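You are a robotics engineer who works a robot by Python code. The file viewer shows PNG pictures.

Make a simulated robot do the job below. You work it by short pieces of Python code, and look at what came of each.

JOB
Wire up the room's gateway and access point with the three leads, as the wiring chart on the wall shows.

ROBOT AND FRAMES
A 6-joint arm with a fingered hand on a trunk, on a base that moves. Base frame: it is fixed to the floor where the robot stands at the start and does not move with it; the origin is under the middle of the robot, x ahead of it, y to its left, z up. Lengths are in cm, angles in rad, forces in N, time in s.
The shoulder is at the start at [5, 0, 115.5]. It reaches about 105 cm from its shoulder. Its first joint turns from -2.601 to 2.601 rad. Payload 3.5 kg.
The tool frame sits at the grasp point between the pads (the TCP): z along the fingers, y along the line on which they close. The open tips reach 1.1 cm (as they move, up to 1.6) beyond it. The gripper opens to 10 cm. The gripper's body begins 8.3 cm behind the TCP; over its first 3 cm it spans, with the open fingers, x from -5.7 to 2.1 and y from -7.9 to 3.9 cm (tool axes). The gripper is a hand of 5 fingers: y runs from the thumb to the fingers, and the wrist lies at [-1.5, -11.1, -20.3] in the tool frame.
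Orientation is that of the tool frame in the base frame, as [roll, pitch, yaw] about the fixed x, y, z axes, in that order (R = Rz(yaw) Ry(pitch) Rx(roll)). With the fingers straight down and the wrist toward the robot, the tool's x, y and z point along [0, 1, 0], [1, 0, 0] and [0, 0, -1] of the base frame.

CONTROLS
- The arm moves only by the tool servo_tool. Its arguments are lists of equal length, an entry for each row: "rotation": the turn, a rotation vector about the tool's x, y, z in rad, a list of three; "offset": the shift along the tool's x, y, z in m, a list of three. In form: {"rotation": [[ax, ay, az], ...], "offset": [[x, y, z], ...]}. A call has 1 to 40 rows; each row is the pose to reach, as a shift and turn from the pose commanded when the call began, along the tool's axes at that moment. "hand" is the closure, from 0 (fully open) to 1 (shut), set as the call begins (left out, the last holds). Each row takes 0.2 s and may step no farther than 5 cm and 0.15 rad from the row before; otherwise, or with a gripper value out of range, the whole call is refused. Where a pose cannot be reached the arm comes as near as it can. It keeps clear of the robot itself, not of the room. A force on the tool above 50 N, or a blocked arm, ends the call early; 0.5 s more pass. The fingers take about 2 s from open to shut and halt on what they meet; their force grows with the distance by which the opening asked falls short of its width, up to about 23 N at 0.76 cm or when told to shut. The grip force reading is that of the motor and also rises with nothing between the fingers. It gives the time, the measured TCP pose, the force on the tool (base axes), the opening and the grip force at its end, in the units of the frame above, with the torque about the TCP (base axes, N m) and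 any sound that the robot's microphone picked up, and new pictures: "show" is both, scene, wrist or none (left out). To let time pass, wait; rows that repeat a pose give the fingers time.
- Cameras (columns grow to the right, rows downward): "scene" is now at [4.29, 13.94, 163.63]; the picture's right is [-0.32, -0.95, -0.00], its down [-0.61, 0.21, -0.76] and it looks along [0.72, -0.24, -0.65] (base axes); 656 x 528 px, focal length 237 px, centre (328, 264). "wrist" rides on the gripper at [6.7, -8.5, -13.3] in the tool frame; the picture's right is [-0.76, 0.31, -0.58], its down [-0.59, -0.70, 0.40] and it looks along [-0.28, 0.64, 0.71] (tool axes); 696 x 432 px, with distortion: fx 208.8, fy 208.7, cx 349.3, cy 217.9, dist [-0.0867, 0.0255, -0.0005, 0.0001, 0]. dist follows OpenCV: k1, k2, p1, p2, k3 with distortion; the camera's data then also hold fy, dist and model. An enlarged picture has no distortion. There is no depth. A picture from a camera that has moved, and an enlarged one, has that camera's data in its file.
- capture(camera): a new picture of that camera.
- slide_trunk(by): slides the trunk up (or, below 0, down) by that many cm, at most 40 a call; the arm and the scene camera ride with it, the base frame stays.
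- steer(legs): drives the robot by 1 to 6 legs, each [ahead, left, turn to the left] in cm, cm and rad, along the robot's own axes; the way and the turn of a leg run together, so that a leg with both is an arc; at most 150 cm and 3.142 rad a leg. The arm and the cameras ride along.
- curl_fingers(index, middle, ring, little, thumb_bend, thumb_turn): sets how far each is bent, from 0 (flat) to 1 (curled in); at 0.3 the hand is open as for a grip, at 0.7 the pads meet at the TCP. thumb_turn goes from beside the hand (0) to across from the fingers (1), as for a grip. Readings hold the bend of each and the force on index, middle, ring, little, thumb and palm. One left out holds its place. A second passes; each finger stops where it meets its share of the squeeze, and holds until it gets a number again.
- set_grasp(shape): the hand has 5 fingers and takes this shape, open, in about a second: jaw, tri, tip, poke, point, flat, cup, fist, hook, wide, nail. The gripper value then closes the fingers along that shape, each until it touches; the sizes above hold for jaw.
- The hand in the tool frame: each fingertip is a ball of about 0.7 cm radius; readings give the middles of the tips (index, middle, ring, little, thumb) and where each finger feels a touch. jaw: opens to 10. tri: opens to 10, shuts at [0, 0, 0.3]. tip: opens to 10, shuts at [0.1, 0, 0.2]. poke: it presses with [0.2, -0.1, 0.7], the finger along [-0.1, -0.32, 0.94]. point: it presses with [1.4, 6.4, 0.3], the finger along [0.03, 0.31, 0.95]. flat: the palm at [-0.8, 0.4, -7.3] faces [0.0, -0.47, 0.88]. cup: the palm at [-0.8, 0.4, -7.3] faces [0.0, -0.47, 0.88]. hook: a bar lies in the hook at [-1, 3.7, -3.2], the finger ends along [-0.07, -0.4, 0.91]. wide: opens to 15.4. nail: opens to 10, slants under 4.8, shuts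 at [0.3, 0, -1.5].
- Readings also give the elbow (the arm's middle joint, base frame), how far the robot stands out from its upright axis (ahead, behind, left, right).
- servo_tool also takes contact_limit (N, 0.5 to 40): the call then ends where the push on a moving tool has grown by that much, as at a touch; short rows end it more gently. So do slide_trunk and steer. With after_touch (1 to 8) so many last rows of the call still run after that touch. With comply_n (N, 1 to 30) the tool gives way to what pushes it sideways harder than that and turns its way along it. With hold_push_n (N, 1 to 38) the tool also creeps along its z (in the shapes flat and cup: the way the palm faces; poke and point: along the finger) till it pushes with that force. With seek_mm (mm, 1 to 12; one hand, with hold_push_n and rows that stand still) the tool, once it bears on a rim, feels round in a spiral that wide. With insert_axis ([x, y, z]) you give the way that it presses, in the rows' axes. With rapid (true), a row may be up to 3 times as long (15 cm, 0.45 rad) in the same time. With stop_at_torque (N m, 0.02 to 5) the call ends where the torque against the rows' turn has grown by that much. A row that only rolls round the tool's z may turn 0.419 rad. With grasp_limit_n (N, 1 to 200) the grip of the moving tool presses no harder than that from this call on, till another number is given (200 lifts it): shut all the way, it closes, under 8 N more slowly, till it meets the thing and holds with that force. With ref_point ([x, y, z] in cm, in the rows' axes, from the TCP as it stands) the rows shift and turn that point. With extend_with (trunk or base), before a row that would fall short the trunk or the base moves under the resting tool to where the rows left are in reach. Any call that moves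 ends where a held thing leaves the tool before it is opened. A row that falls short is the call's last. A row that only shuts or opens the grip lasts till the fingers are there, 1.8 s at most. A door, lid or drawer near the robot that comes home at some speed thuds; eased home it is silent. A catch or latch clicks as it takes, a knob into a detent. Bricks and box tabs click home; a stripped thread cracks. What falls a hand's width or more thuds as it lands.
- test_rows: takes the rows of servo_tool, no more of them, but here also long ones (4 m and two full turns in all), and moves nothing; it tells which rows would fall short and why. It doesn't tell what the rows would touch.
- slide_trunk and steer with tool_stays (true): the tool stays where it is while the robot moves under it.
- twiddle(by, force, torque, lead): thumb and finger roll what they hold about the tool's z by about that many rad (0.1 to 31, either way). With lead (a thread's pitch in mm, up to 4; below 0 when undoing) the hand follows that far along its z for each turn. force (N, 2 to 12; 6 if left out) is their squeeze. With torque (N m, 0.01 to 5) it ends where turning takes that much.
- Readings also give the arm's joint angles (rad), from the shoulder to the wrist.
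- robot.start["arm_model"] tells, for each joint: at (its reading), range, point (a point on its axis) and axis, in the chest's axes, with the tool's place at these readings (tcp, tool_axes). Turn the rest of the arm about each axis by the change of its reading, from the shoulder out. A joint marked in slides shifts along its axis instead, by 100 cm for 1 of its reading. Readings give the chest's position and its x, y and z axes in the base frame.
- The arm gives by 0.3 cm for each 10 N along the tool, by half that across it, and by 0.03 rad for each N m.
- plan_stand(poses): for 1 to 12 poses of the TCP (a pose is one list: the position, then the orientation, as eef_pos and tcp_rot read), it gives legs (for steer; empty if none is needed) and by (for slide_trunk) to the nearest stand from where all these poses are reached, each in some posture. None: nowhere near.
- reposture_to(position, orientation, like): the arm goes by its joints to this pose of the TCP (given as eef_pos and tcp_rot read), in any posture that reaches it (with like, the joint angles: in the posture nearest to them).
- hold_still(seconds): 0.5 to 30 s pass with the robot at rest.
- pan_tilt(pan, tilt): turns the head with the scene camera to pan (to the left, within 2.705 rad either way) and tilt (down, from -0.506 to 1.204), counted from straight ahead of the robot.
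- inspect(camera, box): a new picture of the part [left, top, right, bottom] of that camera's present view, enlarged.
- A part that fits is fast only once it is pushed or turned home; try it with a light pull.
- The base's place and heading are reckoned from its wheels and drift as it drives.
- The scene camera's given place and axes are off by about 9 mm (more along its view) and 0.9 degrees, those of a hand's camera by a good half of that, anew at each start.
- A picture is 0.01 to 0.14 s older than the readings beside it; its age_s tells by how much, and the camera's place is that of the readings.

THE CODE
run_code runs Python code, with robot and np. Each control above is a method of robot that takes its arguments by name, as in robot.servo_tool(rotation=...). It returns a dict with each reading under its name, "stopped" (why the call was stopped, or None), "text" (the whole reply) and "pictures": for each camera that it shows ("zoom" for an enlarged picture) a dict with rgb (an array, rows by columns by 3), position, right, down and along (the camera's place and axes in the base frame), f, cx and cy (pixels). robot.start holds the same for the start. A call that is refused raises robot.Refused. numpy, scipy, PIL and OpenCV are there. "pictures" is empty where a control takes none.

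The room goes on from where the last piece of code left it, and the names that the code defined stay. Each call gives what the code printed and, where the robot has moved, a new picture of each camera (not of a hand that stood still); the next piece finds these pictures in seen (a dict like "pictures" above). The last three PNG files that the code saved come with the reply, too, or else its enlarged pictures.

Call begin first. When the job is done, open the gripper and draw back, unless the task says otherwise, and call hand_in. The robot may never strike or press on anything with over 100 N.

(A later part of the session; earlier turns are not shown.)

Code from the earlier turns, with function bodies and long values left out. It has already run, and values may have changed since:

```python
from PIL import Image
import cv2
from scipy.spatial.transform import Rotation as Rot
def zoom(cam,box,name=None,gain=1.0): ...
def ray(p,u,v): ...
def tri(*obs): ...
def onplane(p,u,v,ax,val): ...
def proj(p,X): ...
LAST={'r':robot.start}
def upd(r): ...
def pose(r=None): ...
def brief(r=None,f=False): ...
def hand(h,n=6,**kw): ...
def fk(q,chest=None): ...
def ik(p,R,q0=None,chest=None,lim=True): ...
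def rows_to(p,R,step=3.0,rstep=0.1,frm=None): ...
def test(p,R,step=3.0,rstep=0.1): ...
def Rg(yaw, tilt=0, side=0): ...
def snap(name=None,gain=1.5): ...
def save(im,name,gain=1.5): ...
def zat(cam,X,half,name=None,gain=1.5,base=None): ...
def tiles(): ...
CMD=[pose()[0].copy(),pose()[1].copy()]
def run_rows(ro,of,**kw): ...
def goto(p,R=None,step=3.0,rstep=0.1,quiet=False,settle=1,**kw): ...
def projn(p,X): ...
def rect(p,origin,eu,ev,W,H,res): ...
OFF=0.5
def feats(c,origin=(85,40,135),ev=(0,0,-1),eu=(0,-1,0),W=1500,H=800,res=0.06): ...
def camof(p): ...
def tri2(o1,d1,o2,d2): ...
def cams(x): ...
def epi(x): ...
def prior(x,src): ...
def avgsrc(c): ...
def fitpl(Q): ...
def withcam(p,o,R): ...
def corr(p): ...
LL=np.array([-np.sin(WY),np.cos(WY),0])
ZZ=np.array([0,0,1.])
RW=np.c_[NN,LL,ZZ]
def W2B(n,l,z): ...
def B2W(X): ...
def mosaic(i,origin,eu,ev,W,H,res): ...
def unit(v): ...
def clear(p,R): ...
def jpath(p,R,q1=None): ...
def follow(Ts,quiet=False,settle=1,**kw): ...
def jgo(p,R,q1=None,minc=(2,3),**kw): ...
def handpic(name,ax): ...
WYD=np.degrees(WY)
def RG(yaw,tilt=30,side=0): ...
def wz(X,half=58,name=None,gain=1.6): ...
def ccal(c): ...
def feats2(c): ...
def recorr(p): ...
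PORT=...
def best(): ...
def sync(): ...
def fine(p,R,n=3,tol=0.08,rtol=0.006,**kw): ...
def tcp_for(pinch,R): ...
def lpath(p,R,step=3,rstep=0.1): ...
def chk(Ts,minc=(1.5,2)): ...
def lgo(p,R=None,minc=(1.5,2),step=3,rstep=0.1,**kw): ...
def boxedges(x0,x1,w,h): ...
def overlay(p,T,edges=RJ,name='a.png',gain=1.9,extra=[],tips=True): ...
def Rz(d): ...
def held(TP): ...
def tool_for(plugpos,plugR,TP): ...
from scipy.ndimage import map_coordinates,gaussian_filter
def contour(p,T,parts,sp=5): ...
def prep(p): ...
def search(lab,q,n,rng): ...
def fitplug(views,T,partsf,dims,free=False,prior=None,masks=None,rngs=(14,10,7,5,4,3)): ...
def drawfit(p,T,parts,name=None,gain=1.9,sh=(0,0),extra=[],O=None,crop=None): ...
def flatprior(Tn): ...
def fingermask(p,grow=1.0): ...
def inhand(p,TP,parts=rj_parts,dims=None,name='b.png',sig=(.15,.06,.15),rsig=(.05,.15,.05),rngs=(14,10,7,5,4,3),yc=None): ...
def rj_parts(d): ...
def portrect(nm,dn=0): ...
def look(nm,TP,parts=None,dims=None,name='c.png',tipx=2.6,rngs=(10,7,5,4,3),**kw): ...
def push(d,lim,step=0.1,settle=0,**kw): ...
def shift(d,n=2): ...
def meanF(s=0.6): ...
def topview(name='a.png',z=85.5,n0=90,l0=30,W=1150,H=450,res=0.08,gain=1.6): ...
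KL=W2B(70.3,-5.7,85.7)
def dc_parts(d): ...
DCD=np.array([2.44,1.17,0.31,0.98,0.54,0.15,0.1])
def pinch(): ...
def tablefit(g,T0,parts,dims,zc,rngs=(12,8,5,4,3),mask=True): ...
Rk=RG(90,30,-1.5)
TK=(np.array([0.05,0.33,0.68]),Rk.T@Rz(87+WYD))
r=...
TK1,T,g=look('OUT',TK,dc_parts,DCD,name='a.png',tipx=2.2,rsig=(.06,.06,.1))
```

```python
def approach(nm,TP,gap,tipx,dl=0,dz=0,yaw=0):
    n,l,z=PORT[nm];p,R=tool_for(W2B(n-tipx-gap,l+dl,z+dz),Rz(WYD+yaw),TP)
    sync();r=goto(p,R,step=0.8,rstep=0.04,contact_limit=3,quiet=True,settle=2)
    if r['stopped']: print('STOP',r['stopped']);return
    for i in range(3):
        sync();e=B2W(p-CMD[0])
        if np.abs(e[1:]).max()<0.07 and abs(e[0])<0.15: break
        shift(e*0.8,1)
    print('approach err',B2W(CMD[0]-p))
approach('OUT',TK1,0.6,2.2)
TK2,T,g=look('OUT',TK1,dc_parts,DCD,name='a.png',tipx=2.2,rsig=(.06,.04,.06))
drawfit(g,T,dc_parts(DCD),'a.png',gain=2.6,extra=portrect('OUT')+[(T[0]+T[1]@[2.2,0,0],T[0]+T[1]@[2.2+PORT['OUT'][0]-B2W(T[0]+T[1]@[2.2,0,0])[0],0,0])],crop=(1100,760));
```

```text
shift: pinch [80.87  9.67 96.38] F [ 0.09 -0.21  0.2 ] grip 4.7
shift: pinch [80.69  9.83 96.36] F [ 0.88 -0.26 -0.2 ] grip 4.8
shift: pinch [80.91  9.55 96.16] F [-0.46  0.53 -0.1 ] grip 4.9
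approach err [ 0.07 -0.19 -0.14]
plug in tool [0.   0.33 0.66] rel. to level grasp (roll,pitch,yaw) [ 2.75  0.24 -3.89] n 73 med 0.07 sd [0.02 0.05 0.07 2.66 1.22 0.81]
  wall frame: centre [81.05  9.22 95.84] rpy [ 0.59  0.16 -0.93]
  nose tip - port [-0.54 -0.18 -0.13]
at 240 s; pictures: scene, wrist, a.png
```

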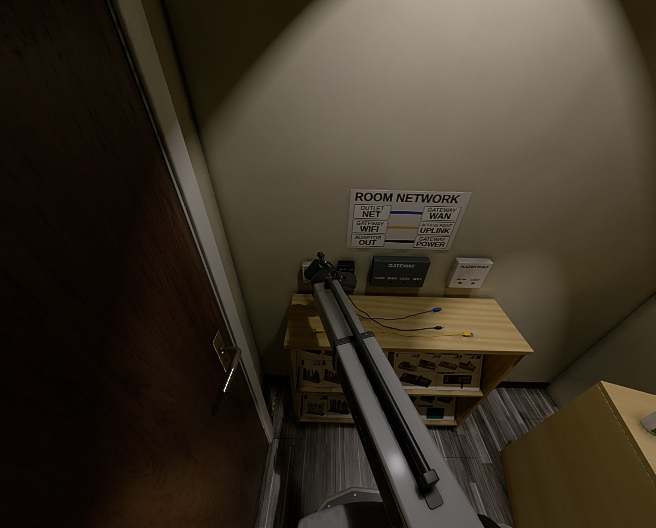

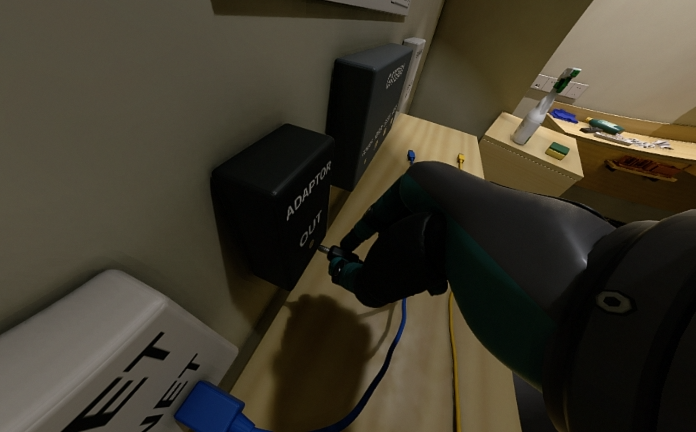

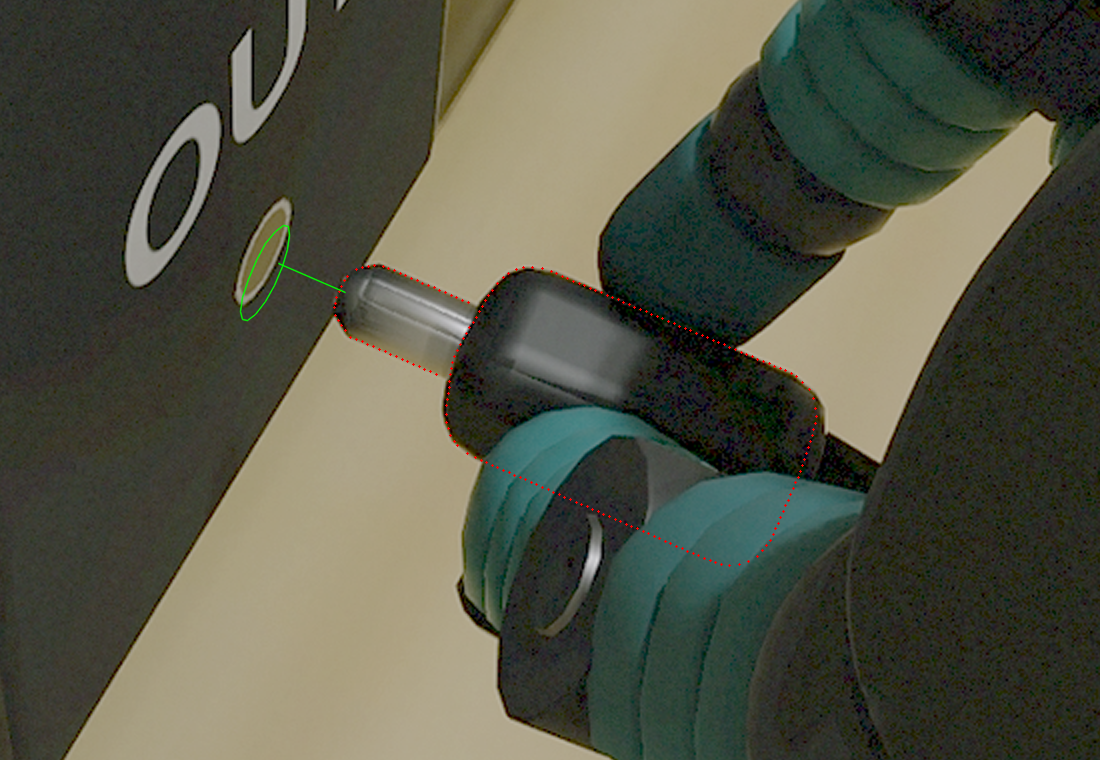

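```python
TRES=0.02
FACES={'ad':(83.79,12.3,6.5,103.0,94.0,3),'gw':(83.78,-2.8,-23.8,106.3,94.0,2),'ap':(84.27,-37.3,-49.0,105.0,94.0,12)}
TEMPL={}
for k,(n_,l0,l1,z0,z1,vi) in FACES.items():
    im=mosaic(vi,W2B(n_,l0,z0),-LL,-ZZ,int((l0-l1)/TRES),int((z0-z1)/TRES),TRES);TEMPL[k]=(cv2.cvtColor(im,cv2.COLOR_RGB2GRAY).astype(np.float32)/255)**.5
Hh=max(t.shape[0] for t in TEMPL.values())
Image.fromarray((np.hstack([np.pad(t,((0,Hh-t.shape[0]),(0,10))) for t in TEMPL.values()])*255).astype(np.uint8)).resize((1000,int(Hh*1000/sum(t.shape[1]+10 for t in TEMPL.values())))).save('b.png')
def handmask(p,T=None,parts=None):
    H,W=p['rgb'].shape[:2];m=np.zeros((H,W),np.uint8)
    if T is not None:
        for V in parts: cv2.fillConvexPoly(m,cv2.convexHull(projn(p,T[0]+V@T[1].T)[0].astype(np.int32)),1)
    # the hand itself, from the mask of the full picture
    uu,vv=np.meshgrid(np.arange(W),np.arange(H));x=(uu-p['cx'])/p['f'];y=(vv-p['cy'])/p['f'];r2=x*x+y*y;s=1-.0867*r2+.0255*r2*r2
    m|=cv2.remap(HM2,(349.3+208.8*x*s).astype(np.float32),(217.9+208.7*y*s).astype(np.float32),cv2.INTER_NEAREST)
    return cv2.dilate(m,np.ones((15,15),np.uint8))
HM2=np.zeros((432,696),np.uint8);cv2.fillPoly(HM2,[np.array([(338,240),(365,205),(408,162),(430,156),(600,205),(696,200),(696,432),(535,432),(500,370),(450,305),(375,318),(326,285),(326,262)],np.int32)],1)
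def register(p,face,mask=None,name=None):
    n_,l0,l1,z0,z1,_=FACES[face];Tm=TEMPL[face];o0,R0=camof(p);H,W=p['rgb'].shape[:2]
    I_=(cv2.cvtColor(p['rgb'],cv2.COLOR_RGB2GRAY).astype(np.float32)/255)**.5
    uu,vv=np.meshgrid(np.arange(W)+OFF,np.arange(H)+OFF);D=np.stack([(uu-p['cx'])/p['f'],(vv-p['cy'])/p['f'],np.ones_like(uu)],-1)
    def warp(x):
        o=B2W(o0)+x[:3];d=D@(RW.T@R0@Rot.from_rotvec(x[3:6]).as_matrix()).T;s=(n_-o[0])/np.where(abs(d[...,0])<1e-6,1e-6,d[...,0])
        a=(l0-(o[1]+s*d[...,1]))/TRES;b=(z0-(o[2]+s*d[...,2]))/TRES
        ok=(s>0)&(a>0)&(a<Tm.shape[1]-1)&(b>0)&(b<Tm.shape[0]-1)
        a=np.clip(a,0,Tm.shape[1]-1);b=np.clip(b,0,Tm.shape[0]-1)
        return map_coordinates(Tm,[b,a],order=1),ok
    x=np.zeros(6)
    for sg in (8,4,2,1.2):
        w,ok=warp(x)
        if mask is not None: ok&=mask==0
        ok=cv2.erode(ok.astype(np.uint8),np.ones((5,5),np.uint8)).astype(np.float32)
        def bp(im):
            f=lambda s:cv2.GaussianBlur(im*ok,(0,0),s)/(cv2.GaussianBlur(ok,(0,0),s)+1e-4)
            return (f(sg)-f(sg*3+4))[ok>0][::3]
        a=bp(I_);a=a/a.std()
        def res(y):
            b=bp(warp(y)[0].astype(np.float32));r=(b/b.std()-a);r=np.tanh(r/1.5)*1.5
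            return np.r_[r*np.sqrt(600/len(r))/0.5,y[:3]/.15,y[3:]/.0015]
        for it in range(3):
            r0=res(x);Jm=np.array([(res(x+np.eye(6)[i]*h)-r0)/h for i,h in enumerate([.005]*3+[.0003]*3)]).T;x=x-np.linalg.lstsq(Jm,r0,rcond=None)[0]
    w,_=warp(x);b=bp(w.astype(np.float32));print('  register: shift',x[:3],'rot',np.round(x[3:],4).tolist(),'ncc',round(float(np.corrcoef(a,b)[0,1]),3),'sd',np.sqrt(np.diag(np.linalg.inv(Jm.T@Jm)))[:3])
    if name: Image.fromarray((np.clip(np.stack([I_/np.percentile(I_[ok>0],99),w*ok/np.percentile(w[ok>0],99),w*ok/np.percentile(w[ok>0],99)],-1),0,1)*255).astype(np.uint8)).save(name)
    return o0+RW@x[:3],R0@Rot.from_rotvec(x[3:]).as_matrix()
FOF={'OUT':'ad','POWER':'gw','WAN':'gw','WIFI':'gw','UPLINK':'ap'}
def precise(nm,g,T,parts,tipx,name=None):
    n_,l_,z_=PORT[nm];gw=wz(W2B(n_,l_,z_+3.5),half=90)
    o,R=register(gw,FOF[nm],handmask(gw,T,parts),name);o0,R0=camof(g)
    Tn=(o+R@R0.T@(T[0]-o0),R@R0.T@T[1]);e=B2W(Tn[0]+Tn[1]@[tipx,0,0])-np.array(PORT[nm])
    print('  PRECISE tip - port',e,'rpy',np.degrees(Rot.from_matrix(RW.T@Tn[1]).as_euler('xyz')));return e,Tn,withcam(g,o,R)
e,Tn,gn=precise('OUT',g,T,dc_parts(DCD),2.2,'c.png')
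drawfit(gn,Tn,dc_parts(DCD),'a.png',gain=2.6,extra=portrect('OUT'),crop=(1100,760));
```

```text
register: shift [-0.12  0.12 -0.03] rot [0.0011, 0.0003, 0.0011] ncc 0.982 sd [0.01 0.01 0.01]
  PRECISE tip - port [-0.64 -0.08 -0.15] rpy [ 0.54  0.1  -0.98]
at 240 s; pictures: b.png, c.png, a.png
```

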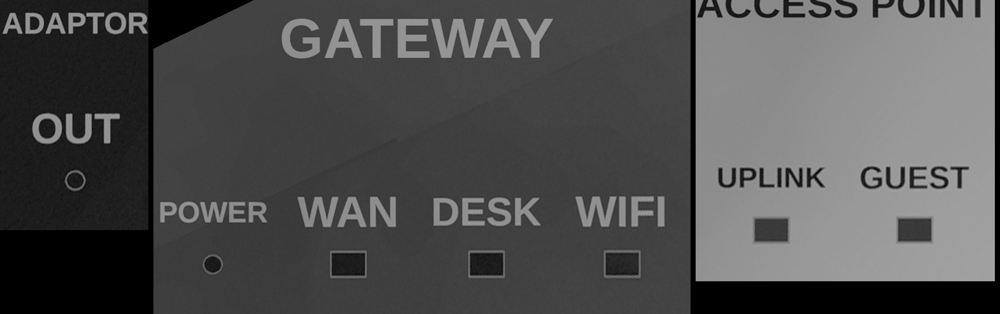

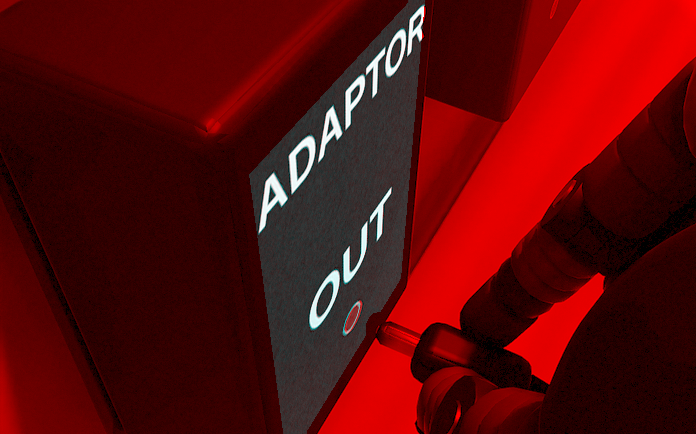

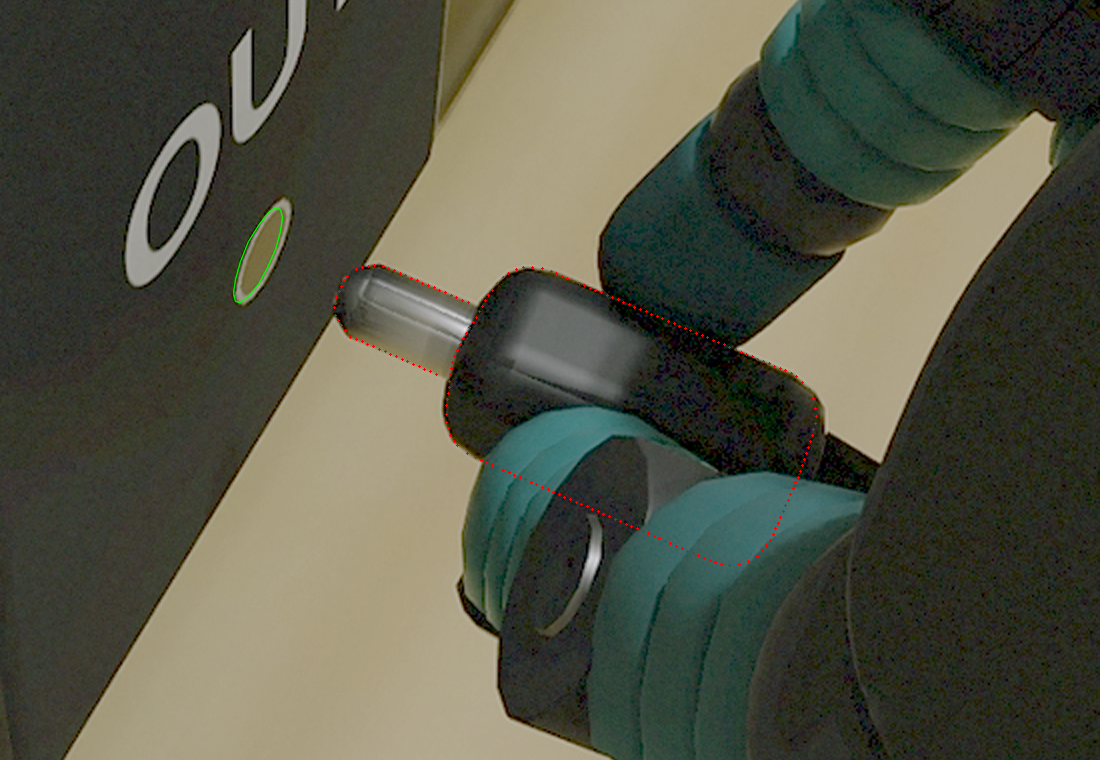

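```python
shift((0.35,0.07,0.14))
TK3,T,g=look('OUT',TK2,dc_parts,DCD,name=None,tipx=2.2,rsig=(.06,.04,.06))
e,Tn,gn=precise('OUT',g,T,dc_parts(DCD),2.2)
drawfit(gn,Tn,dc_parts(DCD),'a.png',gain=2.6,extra=portrect('OUT'),crop=(900,600))
if np.abs(e[1:]).max()>0.05: shift((0,-e[1],-e[2]))
r=push((-e[0]+0.6,0,0),3.5,step=0.08);brief(f=True)
TK4,T,g=look('OUT',TK3,dc_parts,DCD,name=None,tipx=2.2,rsig=(.06,.04,.06))
e,Tn,gn=precise('OUT',g,T,dc_parts(DCD),2.2)
drawfit(gn,Tn,dc_parts(DCD),'b.png',gain=2.6,extra=portrect('OUT'),crop=(900,600));
```

```text
shift: pinch [81.25  9.84 96.32] F [ 0.02 -1.2  -1.2 ] grip 5.1
plug in tool [0.01 0.33 0.66] rel. to level grasp (roll,pitch,yaw) [ 2.85 -0.67 -3.54] n 71 med 0.43 sd [0.02 0.05 0.07 2.75 1.33 0.88]
  wall frame: centre [81.42  9.51 96.01] rpy [ 0.73 -0.75 -0.53]
  nose tip - port [-0.17  0.12  0.08]
  register: shift [-0.07 -0.05 -0.11] rot [0.0016, 0.0002, 0.0007] ncc 0.99 sd [0.   0.01 0.01]
  PRECISE tip - port [-0.23  0.05 -0.02] rpy [ 0.65 -0.8  -0.56]
shift: pinch [81.22  9.64 96.45] F [-0.83 -0.34 -0.2 ] grip 5.0
push: pinch [81.67  9.78 96.45] F [-2.2   0.05 -0.4 ] grip 6.4 stop stopped in row 8: the force on the tool changed by as much as was asked; the commanded pose now lies on the row's line, as far along as the tool got []
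t 244.0 pos [80.53 15.25 96.67] rot [3.1, -0.523, 0.141] F [-2.2 -0.1 -0.4] open 1.23 grip 6.4 stop stopped in row 8: the force on the tool changed by as much as was asked; the commanded pose now lies on the row's line, as far along as the tool got
  tips [[0.09, 1.55, 0.38], [-0.82, -1.5, -4.84], [-2.34, -1.88, -5.56], [-3.17, -1.59, -6.18], [-0.04, -0.79, 0.23]] ff [5.3, 0.0, 0.0, 0.0, 5.3, 0.0] bend [0.63, 1.0, 1.0, 1.0, 0.68, 1.0]
plug in tool [-0.1   0.45  0.67] rel. to level grasp (roll,pitch,yaw) [ 3.   -0.26 -1.25] n 73 med 0.45 sd [0.02 0.05 0.07 2.78 1.3  0.88]
  wall frame: centre [81.75  9.32 96.07] rpy [ 0.9  -0.28  1.79]
  nose tip - port [0.16 0.02 0.12]
  register: shift [-0.13  0.04 -0.01] rot [0.0012, 0.0013, 0.001] ncc 0.992 sd [0.   0.01 0.01]
  PRECISE tip - port [0.03 0.03 0.12] rpy [ 0.81 -0.3   1.71]
at 244 s; pictures: scene, wrist, a.png, b.png
```

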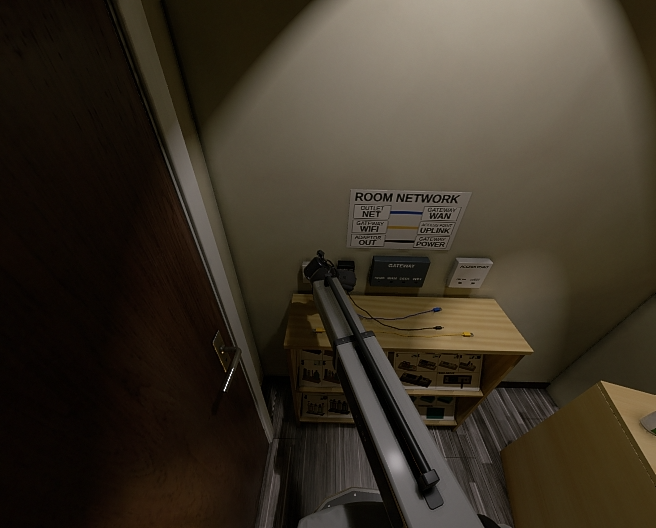

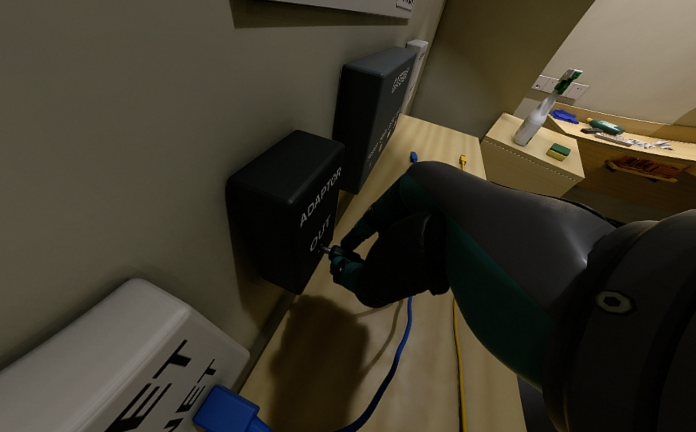

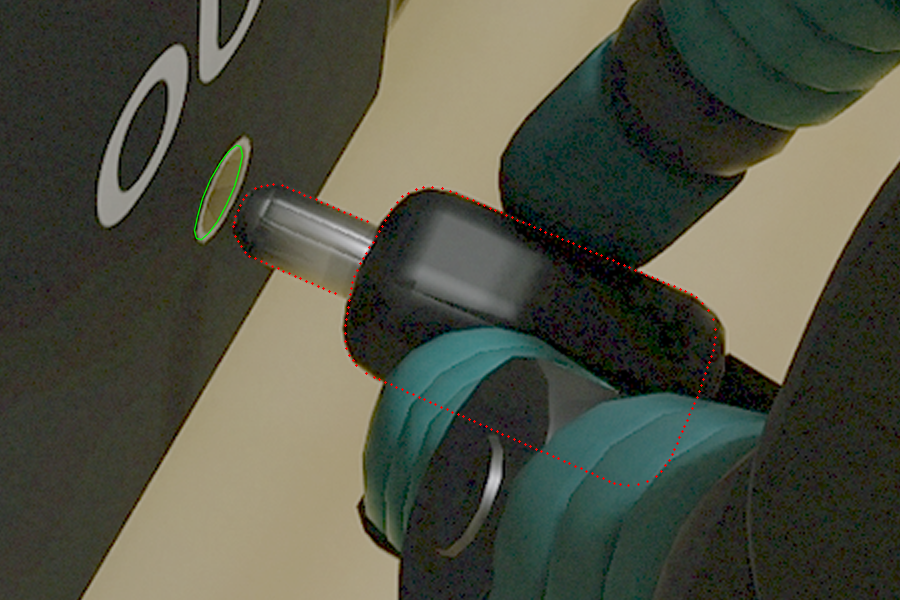

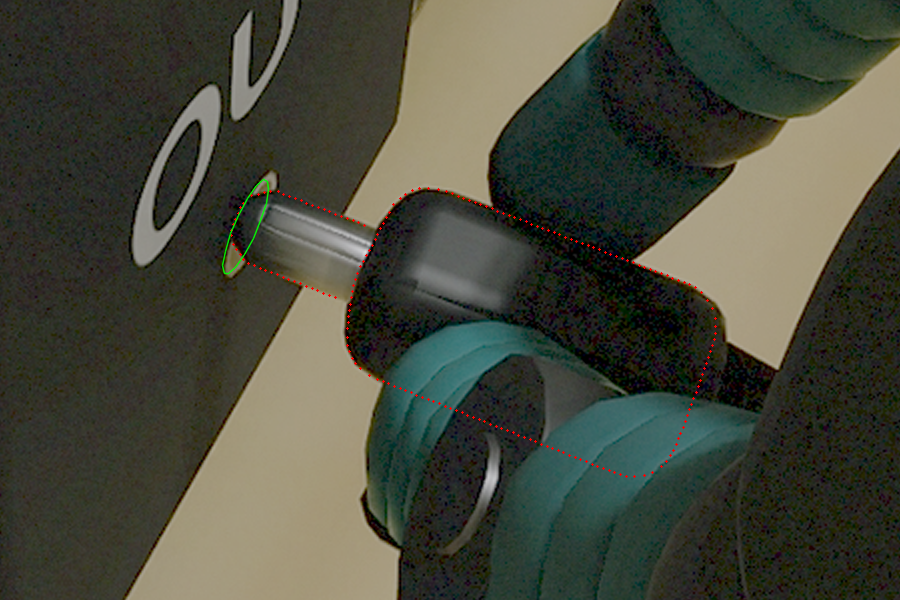

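```python
def retry(back,dl,dz,fwd,lim,step=0.08):
    way=[(-back,0,0),(-back,0,0),(-back,dl,dz),(-back,dl,dz)]
    r=run_rows([[0,0,0]]*4,[(CMD[1].T@W2B(*w)/100).tolist() for w in way]);sync();return r
retry(0.25,-0.04,-0.13,0,0)
TK5,T,g=look('OUT',TK4,dc_parts,DCD,name=None,tipx=2.2,rsig=(.06,.04,.06))
e,Tn,gn=precise('OUT',g,T,dc_parts(DCD),2.2)
def pushc(e,fwd,lim,step=0.08,gain=1.0):
    # one call: sideways correction first, then forward
    c=np.array([0,-e[1]*gain,-e[2]*gain]);n=int(np.ceil(fwd/step));way=[c,c]+[c+[fwd*(i+1)/n,0,0] for i in range(n)]
    r=run_rows([[0,0,0]]*len(way),[(CMD[1].T@W2B(*w)/100).tolist() for w in way],contact_limit=lim)
    sync();print('push: pinch',pinch(),'F',B2W(r['wrist_force']),'grip',r['grip_force'],'stop',(r['stopped'] or '')[:20],[ln for ln in r['text'].split('\n') if 'heard' in ln]);return r
r=pushc(e,-e[0]+0.6,3.5)
TK6,T,g=look('OUT',TK5,dc_parts,DCD,name=None,tipx=2.2,rsig=(.06,.04,.06))
e,Tn,gn=precise('OUT',g,T,dc_parts(DCD),2.2)
drawfit(gn,Tn,dc_parts(DCD),'b.png',gain=2.6,extra=portrect('OUT'),crop=(900,600));
```

```text
plug in tool [-0.    0.35  0.65] rel. to level grasp (roll,pitch,yaw) [ 2.73 -2.24 -2.57] n 70 med 0.46 sd [0.02 0.05 0.07 2.84 1.27 0.84]
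  wall frame: centre [81.59  9.44 95.97] rpy [ 0.59 -2.35  0.52]
  nose tip - port [-0.01  0.09  0.1 ]
  register: shift [-0.15 -0.01 -0.03] rot [0.0011, 0.0025, 0.0008] ncc 0.987 sd [0.   0.01 0.01]
  PRECISE tip - port [-0.18  0.04  0.08] rpy [ 0.48 -2.31  0.4 ]
push: pinch [81.77  9.57 96.19] F [-2.1  -1.36 -0.7 ] grip 11.4 stop stopped in row 12: t []
plug in tool [-0.08  0.42  0.68] rel. to level grasp (roll,pitch,yaw) [ 2.13 -0.6   0.2 ] n 64 med 0.43 sd [0.02 0.05 0.07 2.98 1.56 1.02]
  wall frame: centre [81.87  9.14 95.82] rpy [-0.02 -0.59  3.14]
  nose tip - port [ 0.28 -0.11 -0.12]
  register: shift [-0.01  0.02 -0.01] rot [0.0009, 0.0001, -0.0001] ncc 0.992 sd [0.   0.01 0.01]
  PRECISE tip - port [ 0.27 -0.1  -0.12] rpy [-0.07 -0.6   3.15]
at 248 s; pictures: scene, wrist, b.png
```

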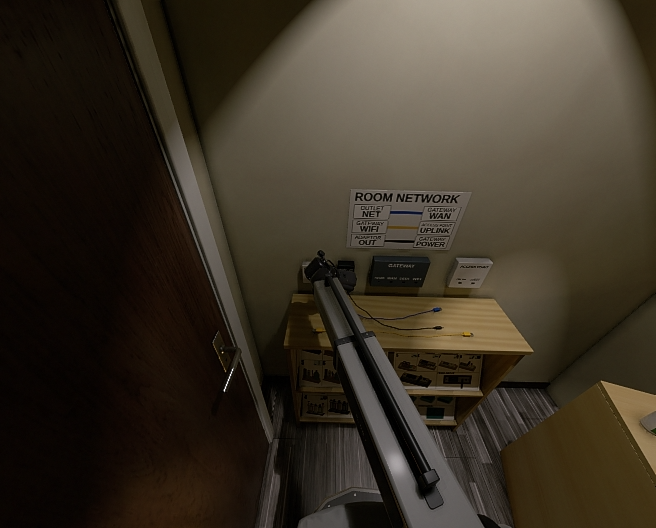

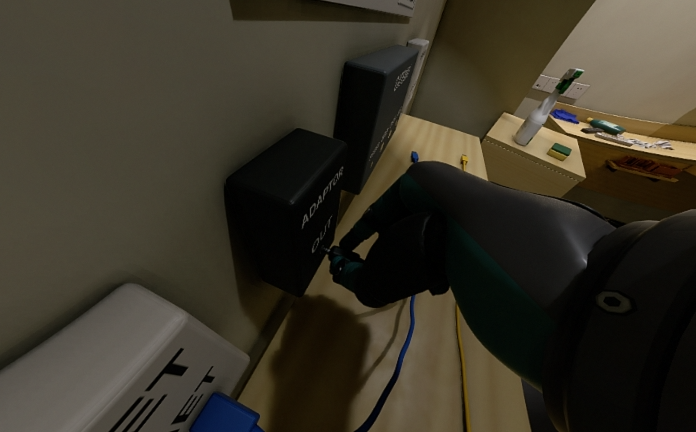

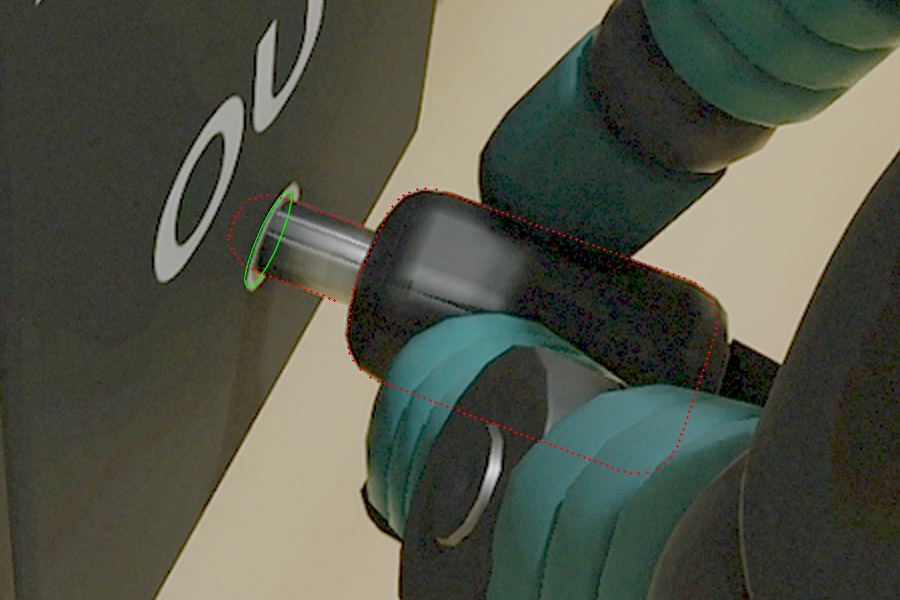

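```python
r=pushc(np.array([0,-0.12,-0.04]),0.6,7)
TK7,T,g=look('OUT',TK6,dc_parts,DCD,name=None,tipx=2.2,rsig=(.06,.04,.06));brief(f=True)
e,Tn,gn=precise('OUT',g,T,dc_parts(DCD),2.2)
drawfit(gn,Tn,dc_parts(DCD),'b.png',gain=2.6,extra=portrect('OUT'),crop=(900,600));
```

```text
push: pinch [82.21  9.76 96.26] F [-4.8  -2.78 -0.7 ] grip 10.9 stop stopped in row 10: t []
plug in tool [-0.13  0.4   0.61] rel. to level grasp (roll,pitch,yaw) [ 0.62 -1.19 -1.26] n 56 med 0.52 sd [0.02 0.05 0.07 3.11 1.61 1.06]
  wall frame: centre [82.24  9.35 95.92] rpy [-1.7  -1.01  1.37]
  nose tip - port [ 0.64  0.03 -0.  ]
t 251.0 pos [81.05 15.25 96.43] rot [3.095, -0.519, 0.137] F [-4.6 -3.1 -0.7] open 0.8 grip 10.9 stop stopped in row 10: the force on the tool changed by as much as was asked; the commanded pose now lies on the row's line, as far along as the tool got
  tips [[0.13, 1.36, 0.39], [-0.82, -1.53, -4.88], [-2.21, -1.89, -5.54], [-3.14, -1.63, -6.18], [0.12, -0.76, 0.24]] ff [12.0, 0.1, 0.0, 0.0, 10.0, 0.0] bend [0.64, 1.0, 1.0, 1.0, 0.69, 1.0]
  register: shift [-0.07 -0.05 -0.06] rot [0.0026, 0.0034, 0.0014] ncc 0.978 sd [0.   0.01 0.01]
  PRECISE tip - port [ 0.54 -0.08 -0.03] rpy [-1.9  -0.98  1.21]
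at 251 s; pictures: scene, wrist, b.png
```

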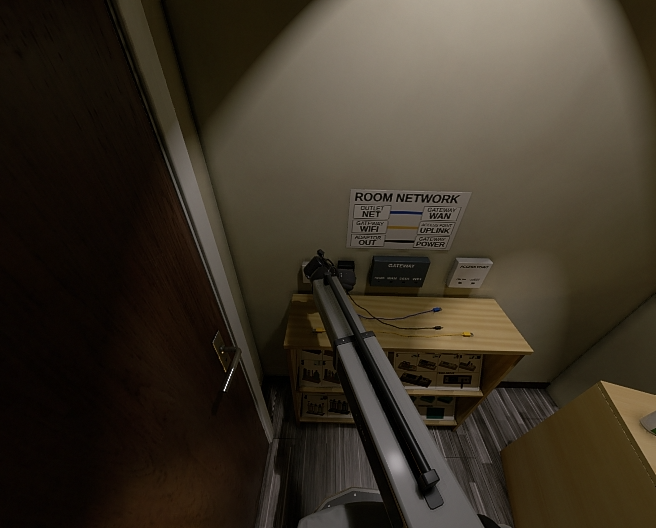

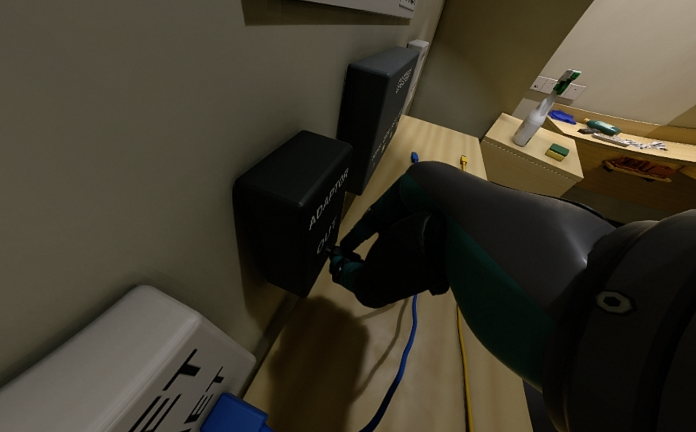

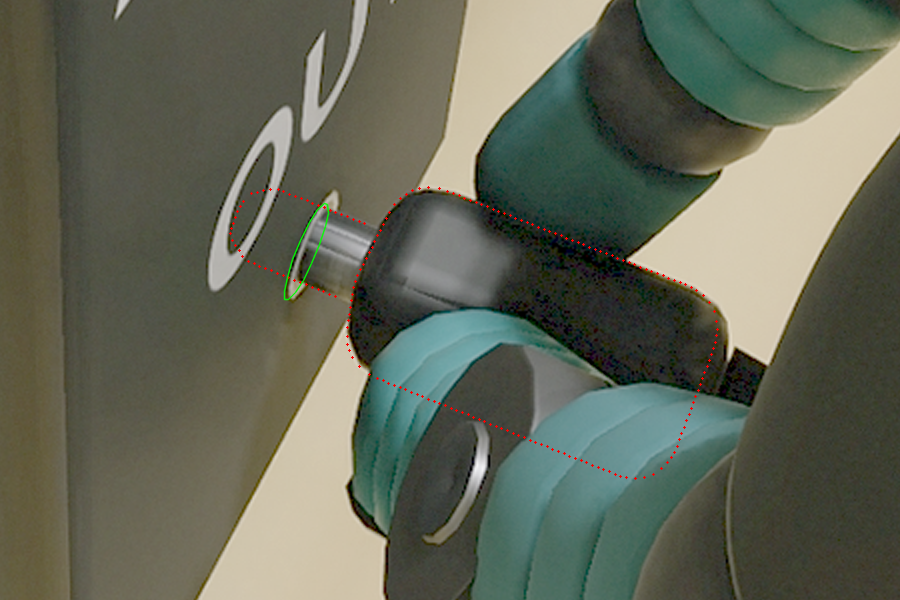

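```python
r=hand(1.0,3,grasp_limit_n=18);sync()
r=pushc(np.array([0,0.1,0.02]),0.9,7);print(meanF())
TK8,T,g=look('OUT',TK7,dc_parts,DCD,name=None,tipx=2.2,rsig=(.06,.04,.06));brief(f=True)
e,Tn,gn=precise('OUT',g,T,dc_parts(DCD),2.2)
drawfit(gn,Tn,dc_parts(DCD),'b.png',gain=2.6,extra=portrect('OUT'),crop=(900,600));
```

```text
push: pinch [82.2   9.61 96.17] F [-4.13 -1.72  0.4 ] grip 18.2 stop stopped in row 9: th []
[-3.3  -0.59  0.88]
plug in tool [-0.12  0.4   0.56] rel. to level grasp (roll,pitch,yaw) [ 0.69 -2.26  0.79] n 49 med 0.58 sd [0.02 0.05 0.08 3.31 1.74 1.18]
  wall frame: centre [82.2   9.16 95.85] rpy [-1.63 -2.12  3.47]
  nose tip - port [ 0.61 -0.07 -0.02]
t 255.0 pos [81.15 15.1  96.4 ] rot [3.095, -0.521, 0.137] F [-3.4 -2.1  1.7] open 0.63 grip 18.1 stop None
  tips [[0.39, 1.3, 0.28], [-0.82, -1.53, -4.88], [-2.28, -1.87, -5.63], [-3.21, -1.62, -6.25], [0.22, -0.68, 0.2]] ff [18.6, 0.0, 0.1, 0.0, 17.5, 0.0] bend [0.65, 1.0, 1.0, 1.0, 0.69, 1.0]
  register: shift [-0.05  0.05  0.01] rot [0.0006, 0.0001, -0.0005] ncc 0.991 sd [0.   0.01 0.01]
  PRECISE tip - port [ 0.56 -0.03 -0.01] rpy [-1.67 -2.11  3.49]
at 255 s; pictures: scene, wrist, b.png
```

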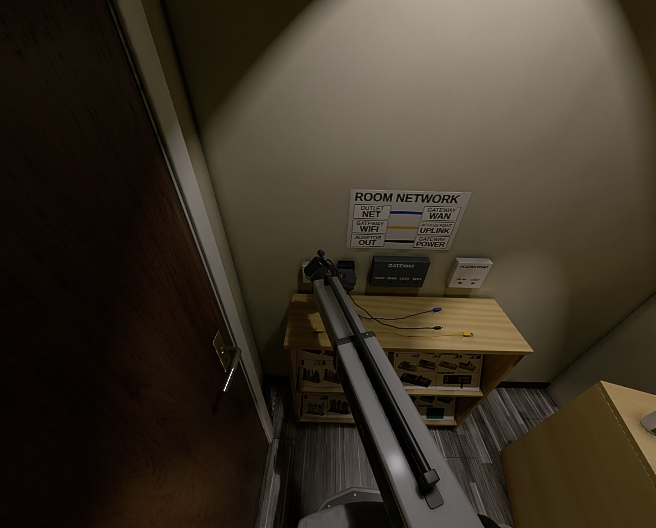

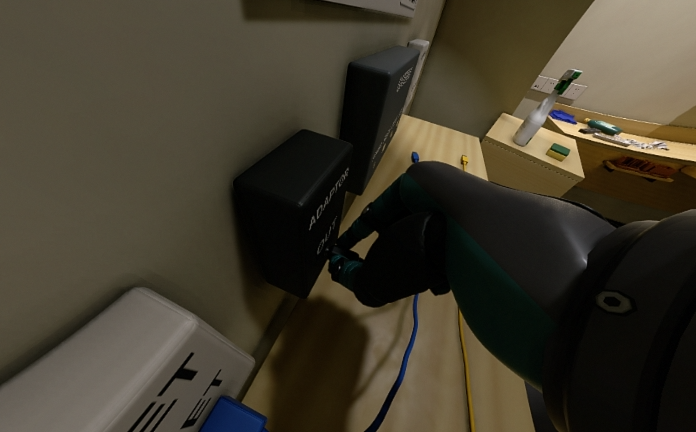

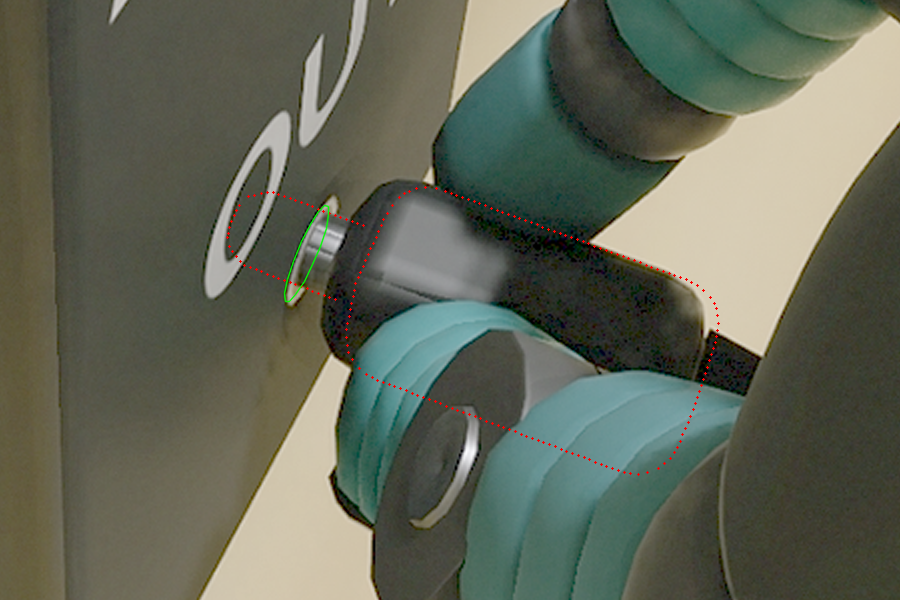

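```python
TK8=(TK8[0]+TK8[1]@[0.2,0,0],TK8[1])
r=pushc(np.array([0,0,0]),0.8,10);print(meanF())
TK9,T,g=look('OUT',TK8,dc_parts,DCD,name=None,tipx=2.2,rsig=(.06,.04,.06),sig=(.4,.06,.3),rngs=(14,10,7,5,4,3));brief(f=True);print(LAST['r'].get('touch'))
e,Tn,gn=precise('OUT',g,T,dc_parts(DCD),2.2)
drawfit(gn,Tn,dc_parts(DCD),'b.png',gain=2.6,extra=portrect('OUT'),crop=(900,600));
```

```text
push: pinch [82.68  9.62 96.41] F [-4.99  0.34  0.7 ] grip 17.7 stop stopped in row 12: t ['heard: snap']
[-4.53 -0.6   1.03]
plug in tool [0.2  0.29 0.57] rel. to level grasp (roll,pitch,yaw) [-0.37 -2.57  1.03] n 42 med 0.42 sd [0.02 0.05 0.07 2.97 1.95 1.43]
  wall frame: centre [82.96  9.33 96.26] rpy [-2.75 -2.4   3.85]
  nose tip - port [1.36 0.11 0.4 ]
t 258.7 pos [81.5  15.12 96.62] rot [3.095, -0.521, 0.139] F [-4.8 -0.8  1.4] open 0.63 grip 17.9 stop None
  tips [[0.1, 1.19, 0.33], [-0.82, -1.53, -4.88], [-2.28, -1.87, -5.63], [-3.21, -1.62, -6.25], [0.08, -0.83, 0.21]] ff [18.1, 0.1, 0.1, 0.0, 17.6, 0.0] bend [0.66, 1.0, 1.0, 1.0, 0.69, 1.0]
[[0.01, 0.91, 0.28], None, None, None, [0.11, -0.29, 0.2]]
  register: shift [-0.06 -0.03 -0.22] rot [0.0028, 0.0048, 0.0009] ncc 0.98 sd [0.   0.01 0.01]
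  PRECISE tip - port [1.25 0.   0.21] rpy [-2.99 -2.29  3.66]
at 259 s; pictures: scene, wrist, b.png
```

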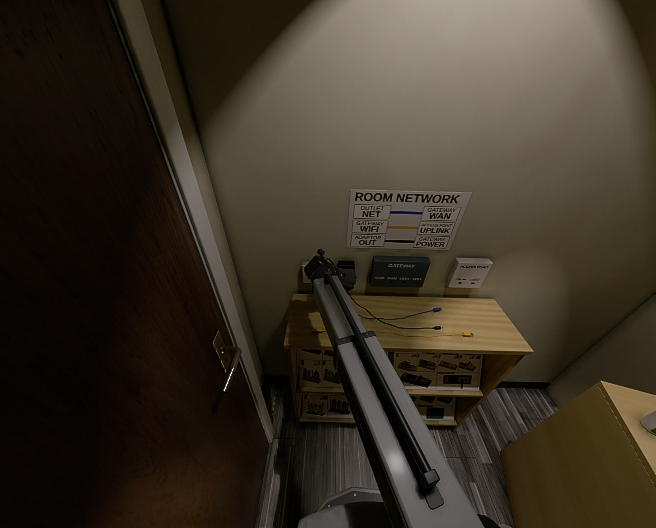

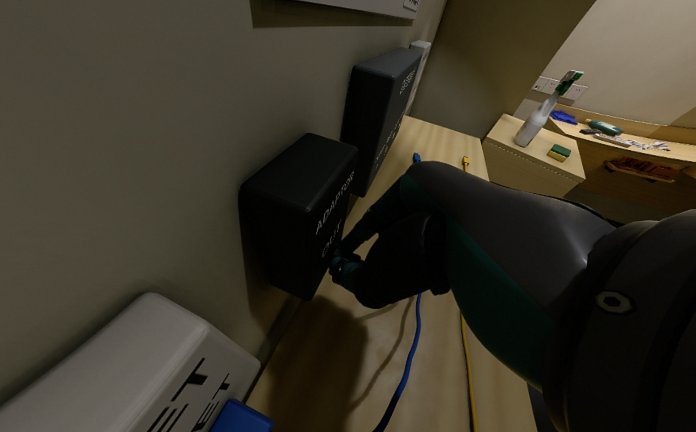

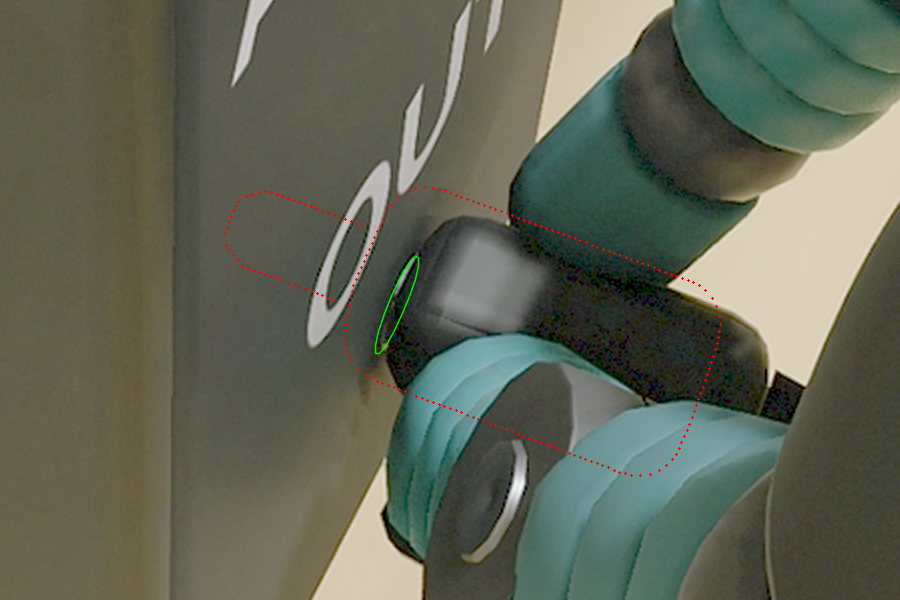

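```python
def pulltest(target=1.5):
    for i in range(6):
        f=meanF(0.5)
        if f[0]>target: break
        v=(CMD[1].T@W2B(-0.1,0,0)/100).tolist();run_rows([[0,0,0]]*2,[v,v],contact_limit=5);sync()
    print('pull',f,pinch())
def repress(lim=5):
    r=push((0.6,0,0),lim,step=0.08);print(meanF(0.5))
pulltest();g=wz(W2B(*PORT['OUT']),name='a.png',gain=2.6)
repress(6)
r=hand(0.68,8);brief(f=True)
sync();goto(CMD[0]+W2B(-1.2,0,2.5),step=0.7,contact_limit=4)
goto(CMD[0]+W2B(-7,-1,3),step=2)
g=wz(W2B(83,9.4,96),name='b.png',gain=2.4)
```

```text
pull [ 5.36 -1.03  1.85] [82.44  9.57 96.21]
push: pinch [82.77  9.48 96.3 ] F [-3.14 -1.99  2.8 ] grip 18.2 stop None []
[-3.27 -1.8   2.44]
t 270.5 pos [81.71 14.97 96.59] rot [3.094, -0.522, 0.134] F [0.2 0.  0.3] open 3.03 grip 0.0 stop None
  tips [[-0.02, 2.26, 0.4], [-0.76, -1.2, -3.25], [-2.39, -1.62, -4.1], [-3.25, -1.59, -4.93], [0.01, -2.43, 0.41]] ff [0.0, 0.0, 0.0, 0.0, 0.0, 0.0] bend [0.55, 0.91, 0.94, 0.96, 0.57, 1.0]
t 272.2 pos [80.74 15.   98.92] rot [3.094, -0.523, 0.139] F [ 0.3  0.5 -0.3] open 3.03 grip 0.1 stop None
   err [ 0.2   0.07 -0.18] [0.001, -0.001, 0.006] q [-0.382, 1.567, 0.0, 0.199, -0.819, -1.346, 2.105]
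t 273.5 pos [ 73.92  13.55 102.06] rot [3.094, -0.523, 0.139] F [0.2 0.2 0.1] open 3.03 grip 0.1 stop None
   err [ 0.29  0.09 -0.04] [0.001, -0.001, 0.006] q [-0.401, 1.62, 0.0, 0.131, -0.813, -1.395, 2.079]
at 273 s; pictures: scene, wrist, a.png, b.png
```

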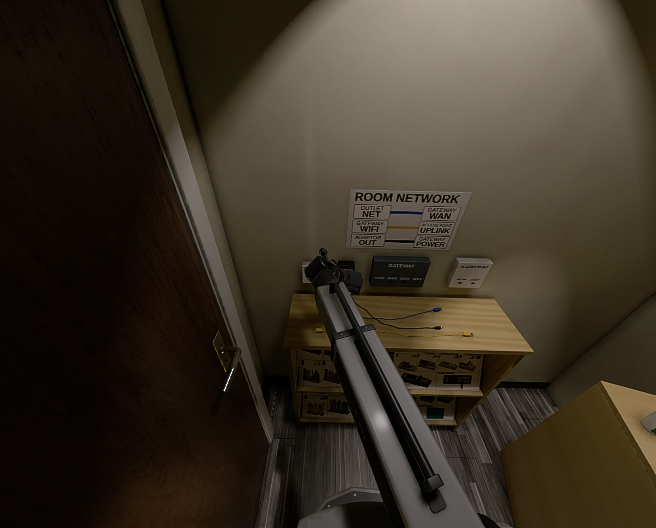

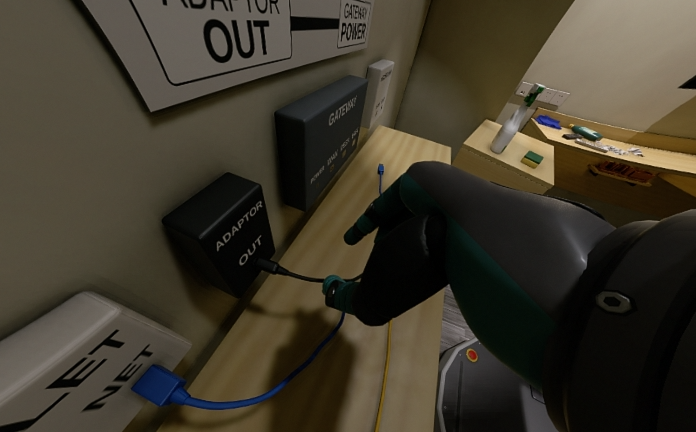

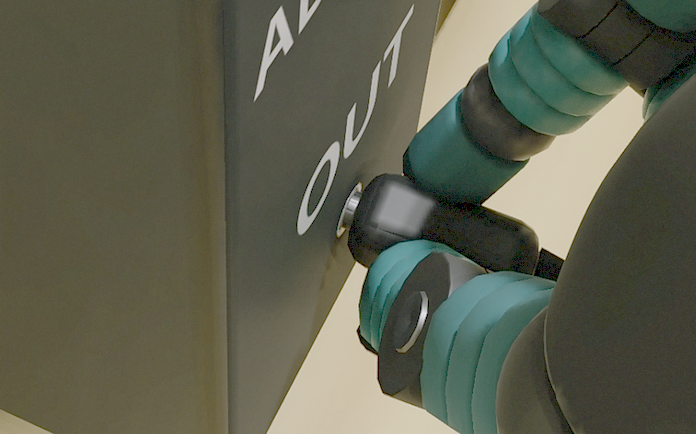

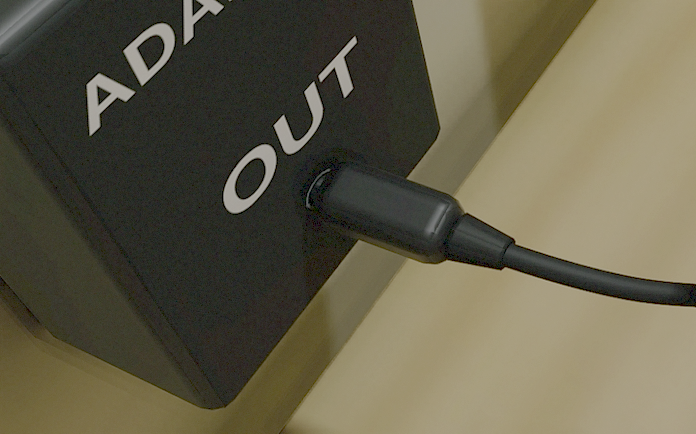

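```python
def seatcheck(nm,parts,dims,name,gain=2.6,half=58):
    n_,l_,z_=PORT[nm];T0=(W2B(n_-dims[0]/2,l_,z_),Rz(WYD));g=wz(W2B(n_-1,l_,z_),half=half)
    if nm in FOF:
        gw=wz(W2B(n_,l_,z_+3.5),half=90);o,R=register(gw,FOF[nm],handmask(gw,T0,parts(dims)));g=withcam(g,o,R)
    drawfit(g,T0,parts(dims)[:1],name,gain=gain,crop=(900,600));return g
sync();goto(W2B(81.3,6.5,100.5),RG(0,30),step=1.5,contact_limit=3)
g=seatcheck('OUT',dc_parts,DCD,'a.png');print(B2W(g['position']))
save(g['rgb'],'b.png',2.6)
```

```text
t 276.9 pos [ 80.54  12.1  100.27] rot [-3.14, -0.523, 0.066] F [-0.1  0.7 -0.3] open 3.03 grip 0.0 stop None
   err [-0.13  0.1  -0.23] [0.001, 0.001, -0.001] q [-0.337, 1.595, 0.0, 0.194, -0.775, -1.363, 2.094]
  register: shift [-0.05  0.03  0.  ] rot [-0.0002, 0.0011, 0.0011] ncc 0.994 sd [0.   0.01 0.01]
[ 80.12  14.76 114.75]
at 277 s; pictures: scene, wrist, a.png, b.png
```

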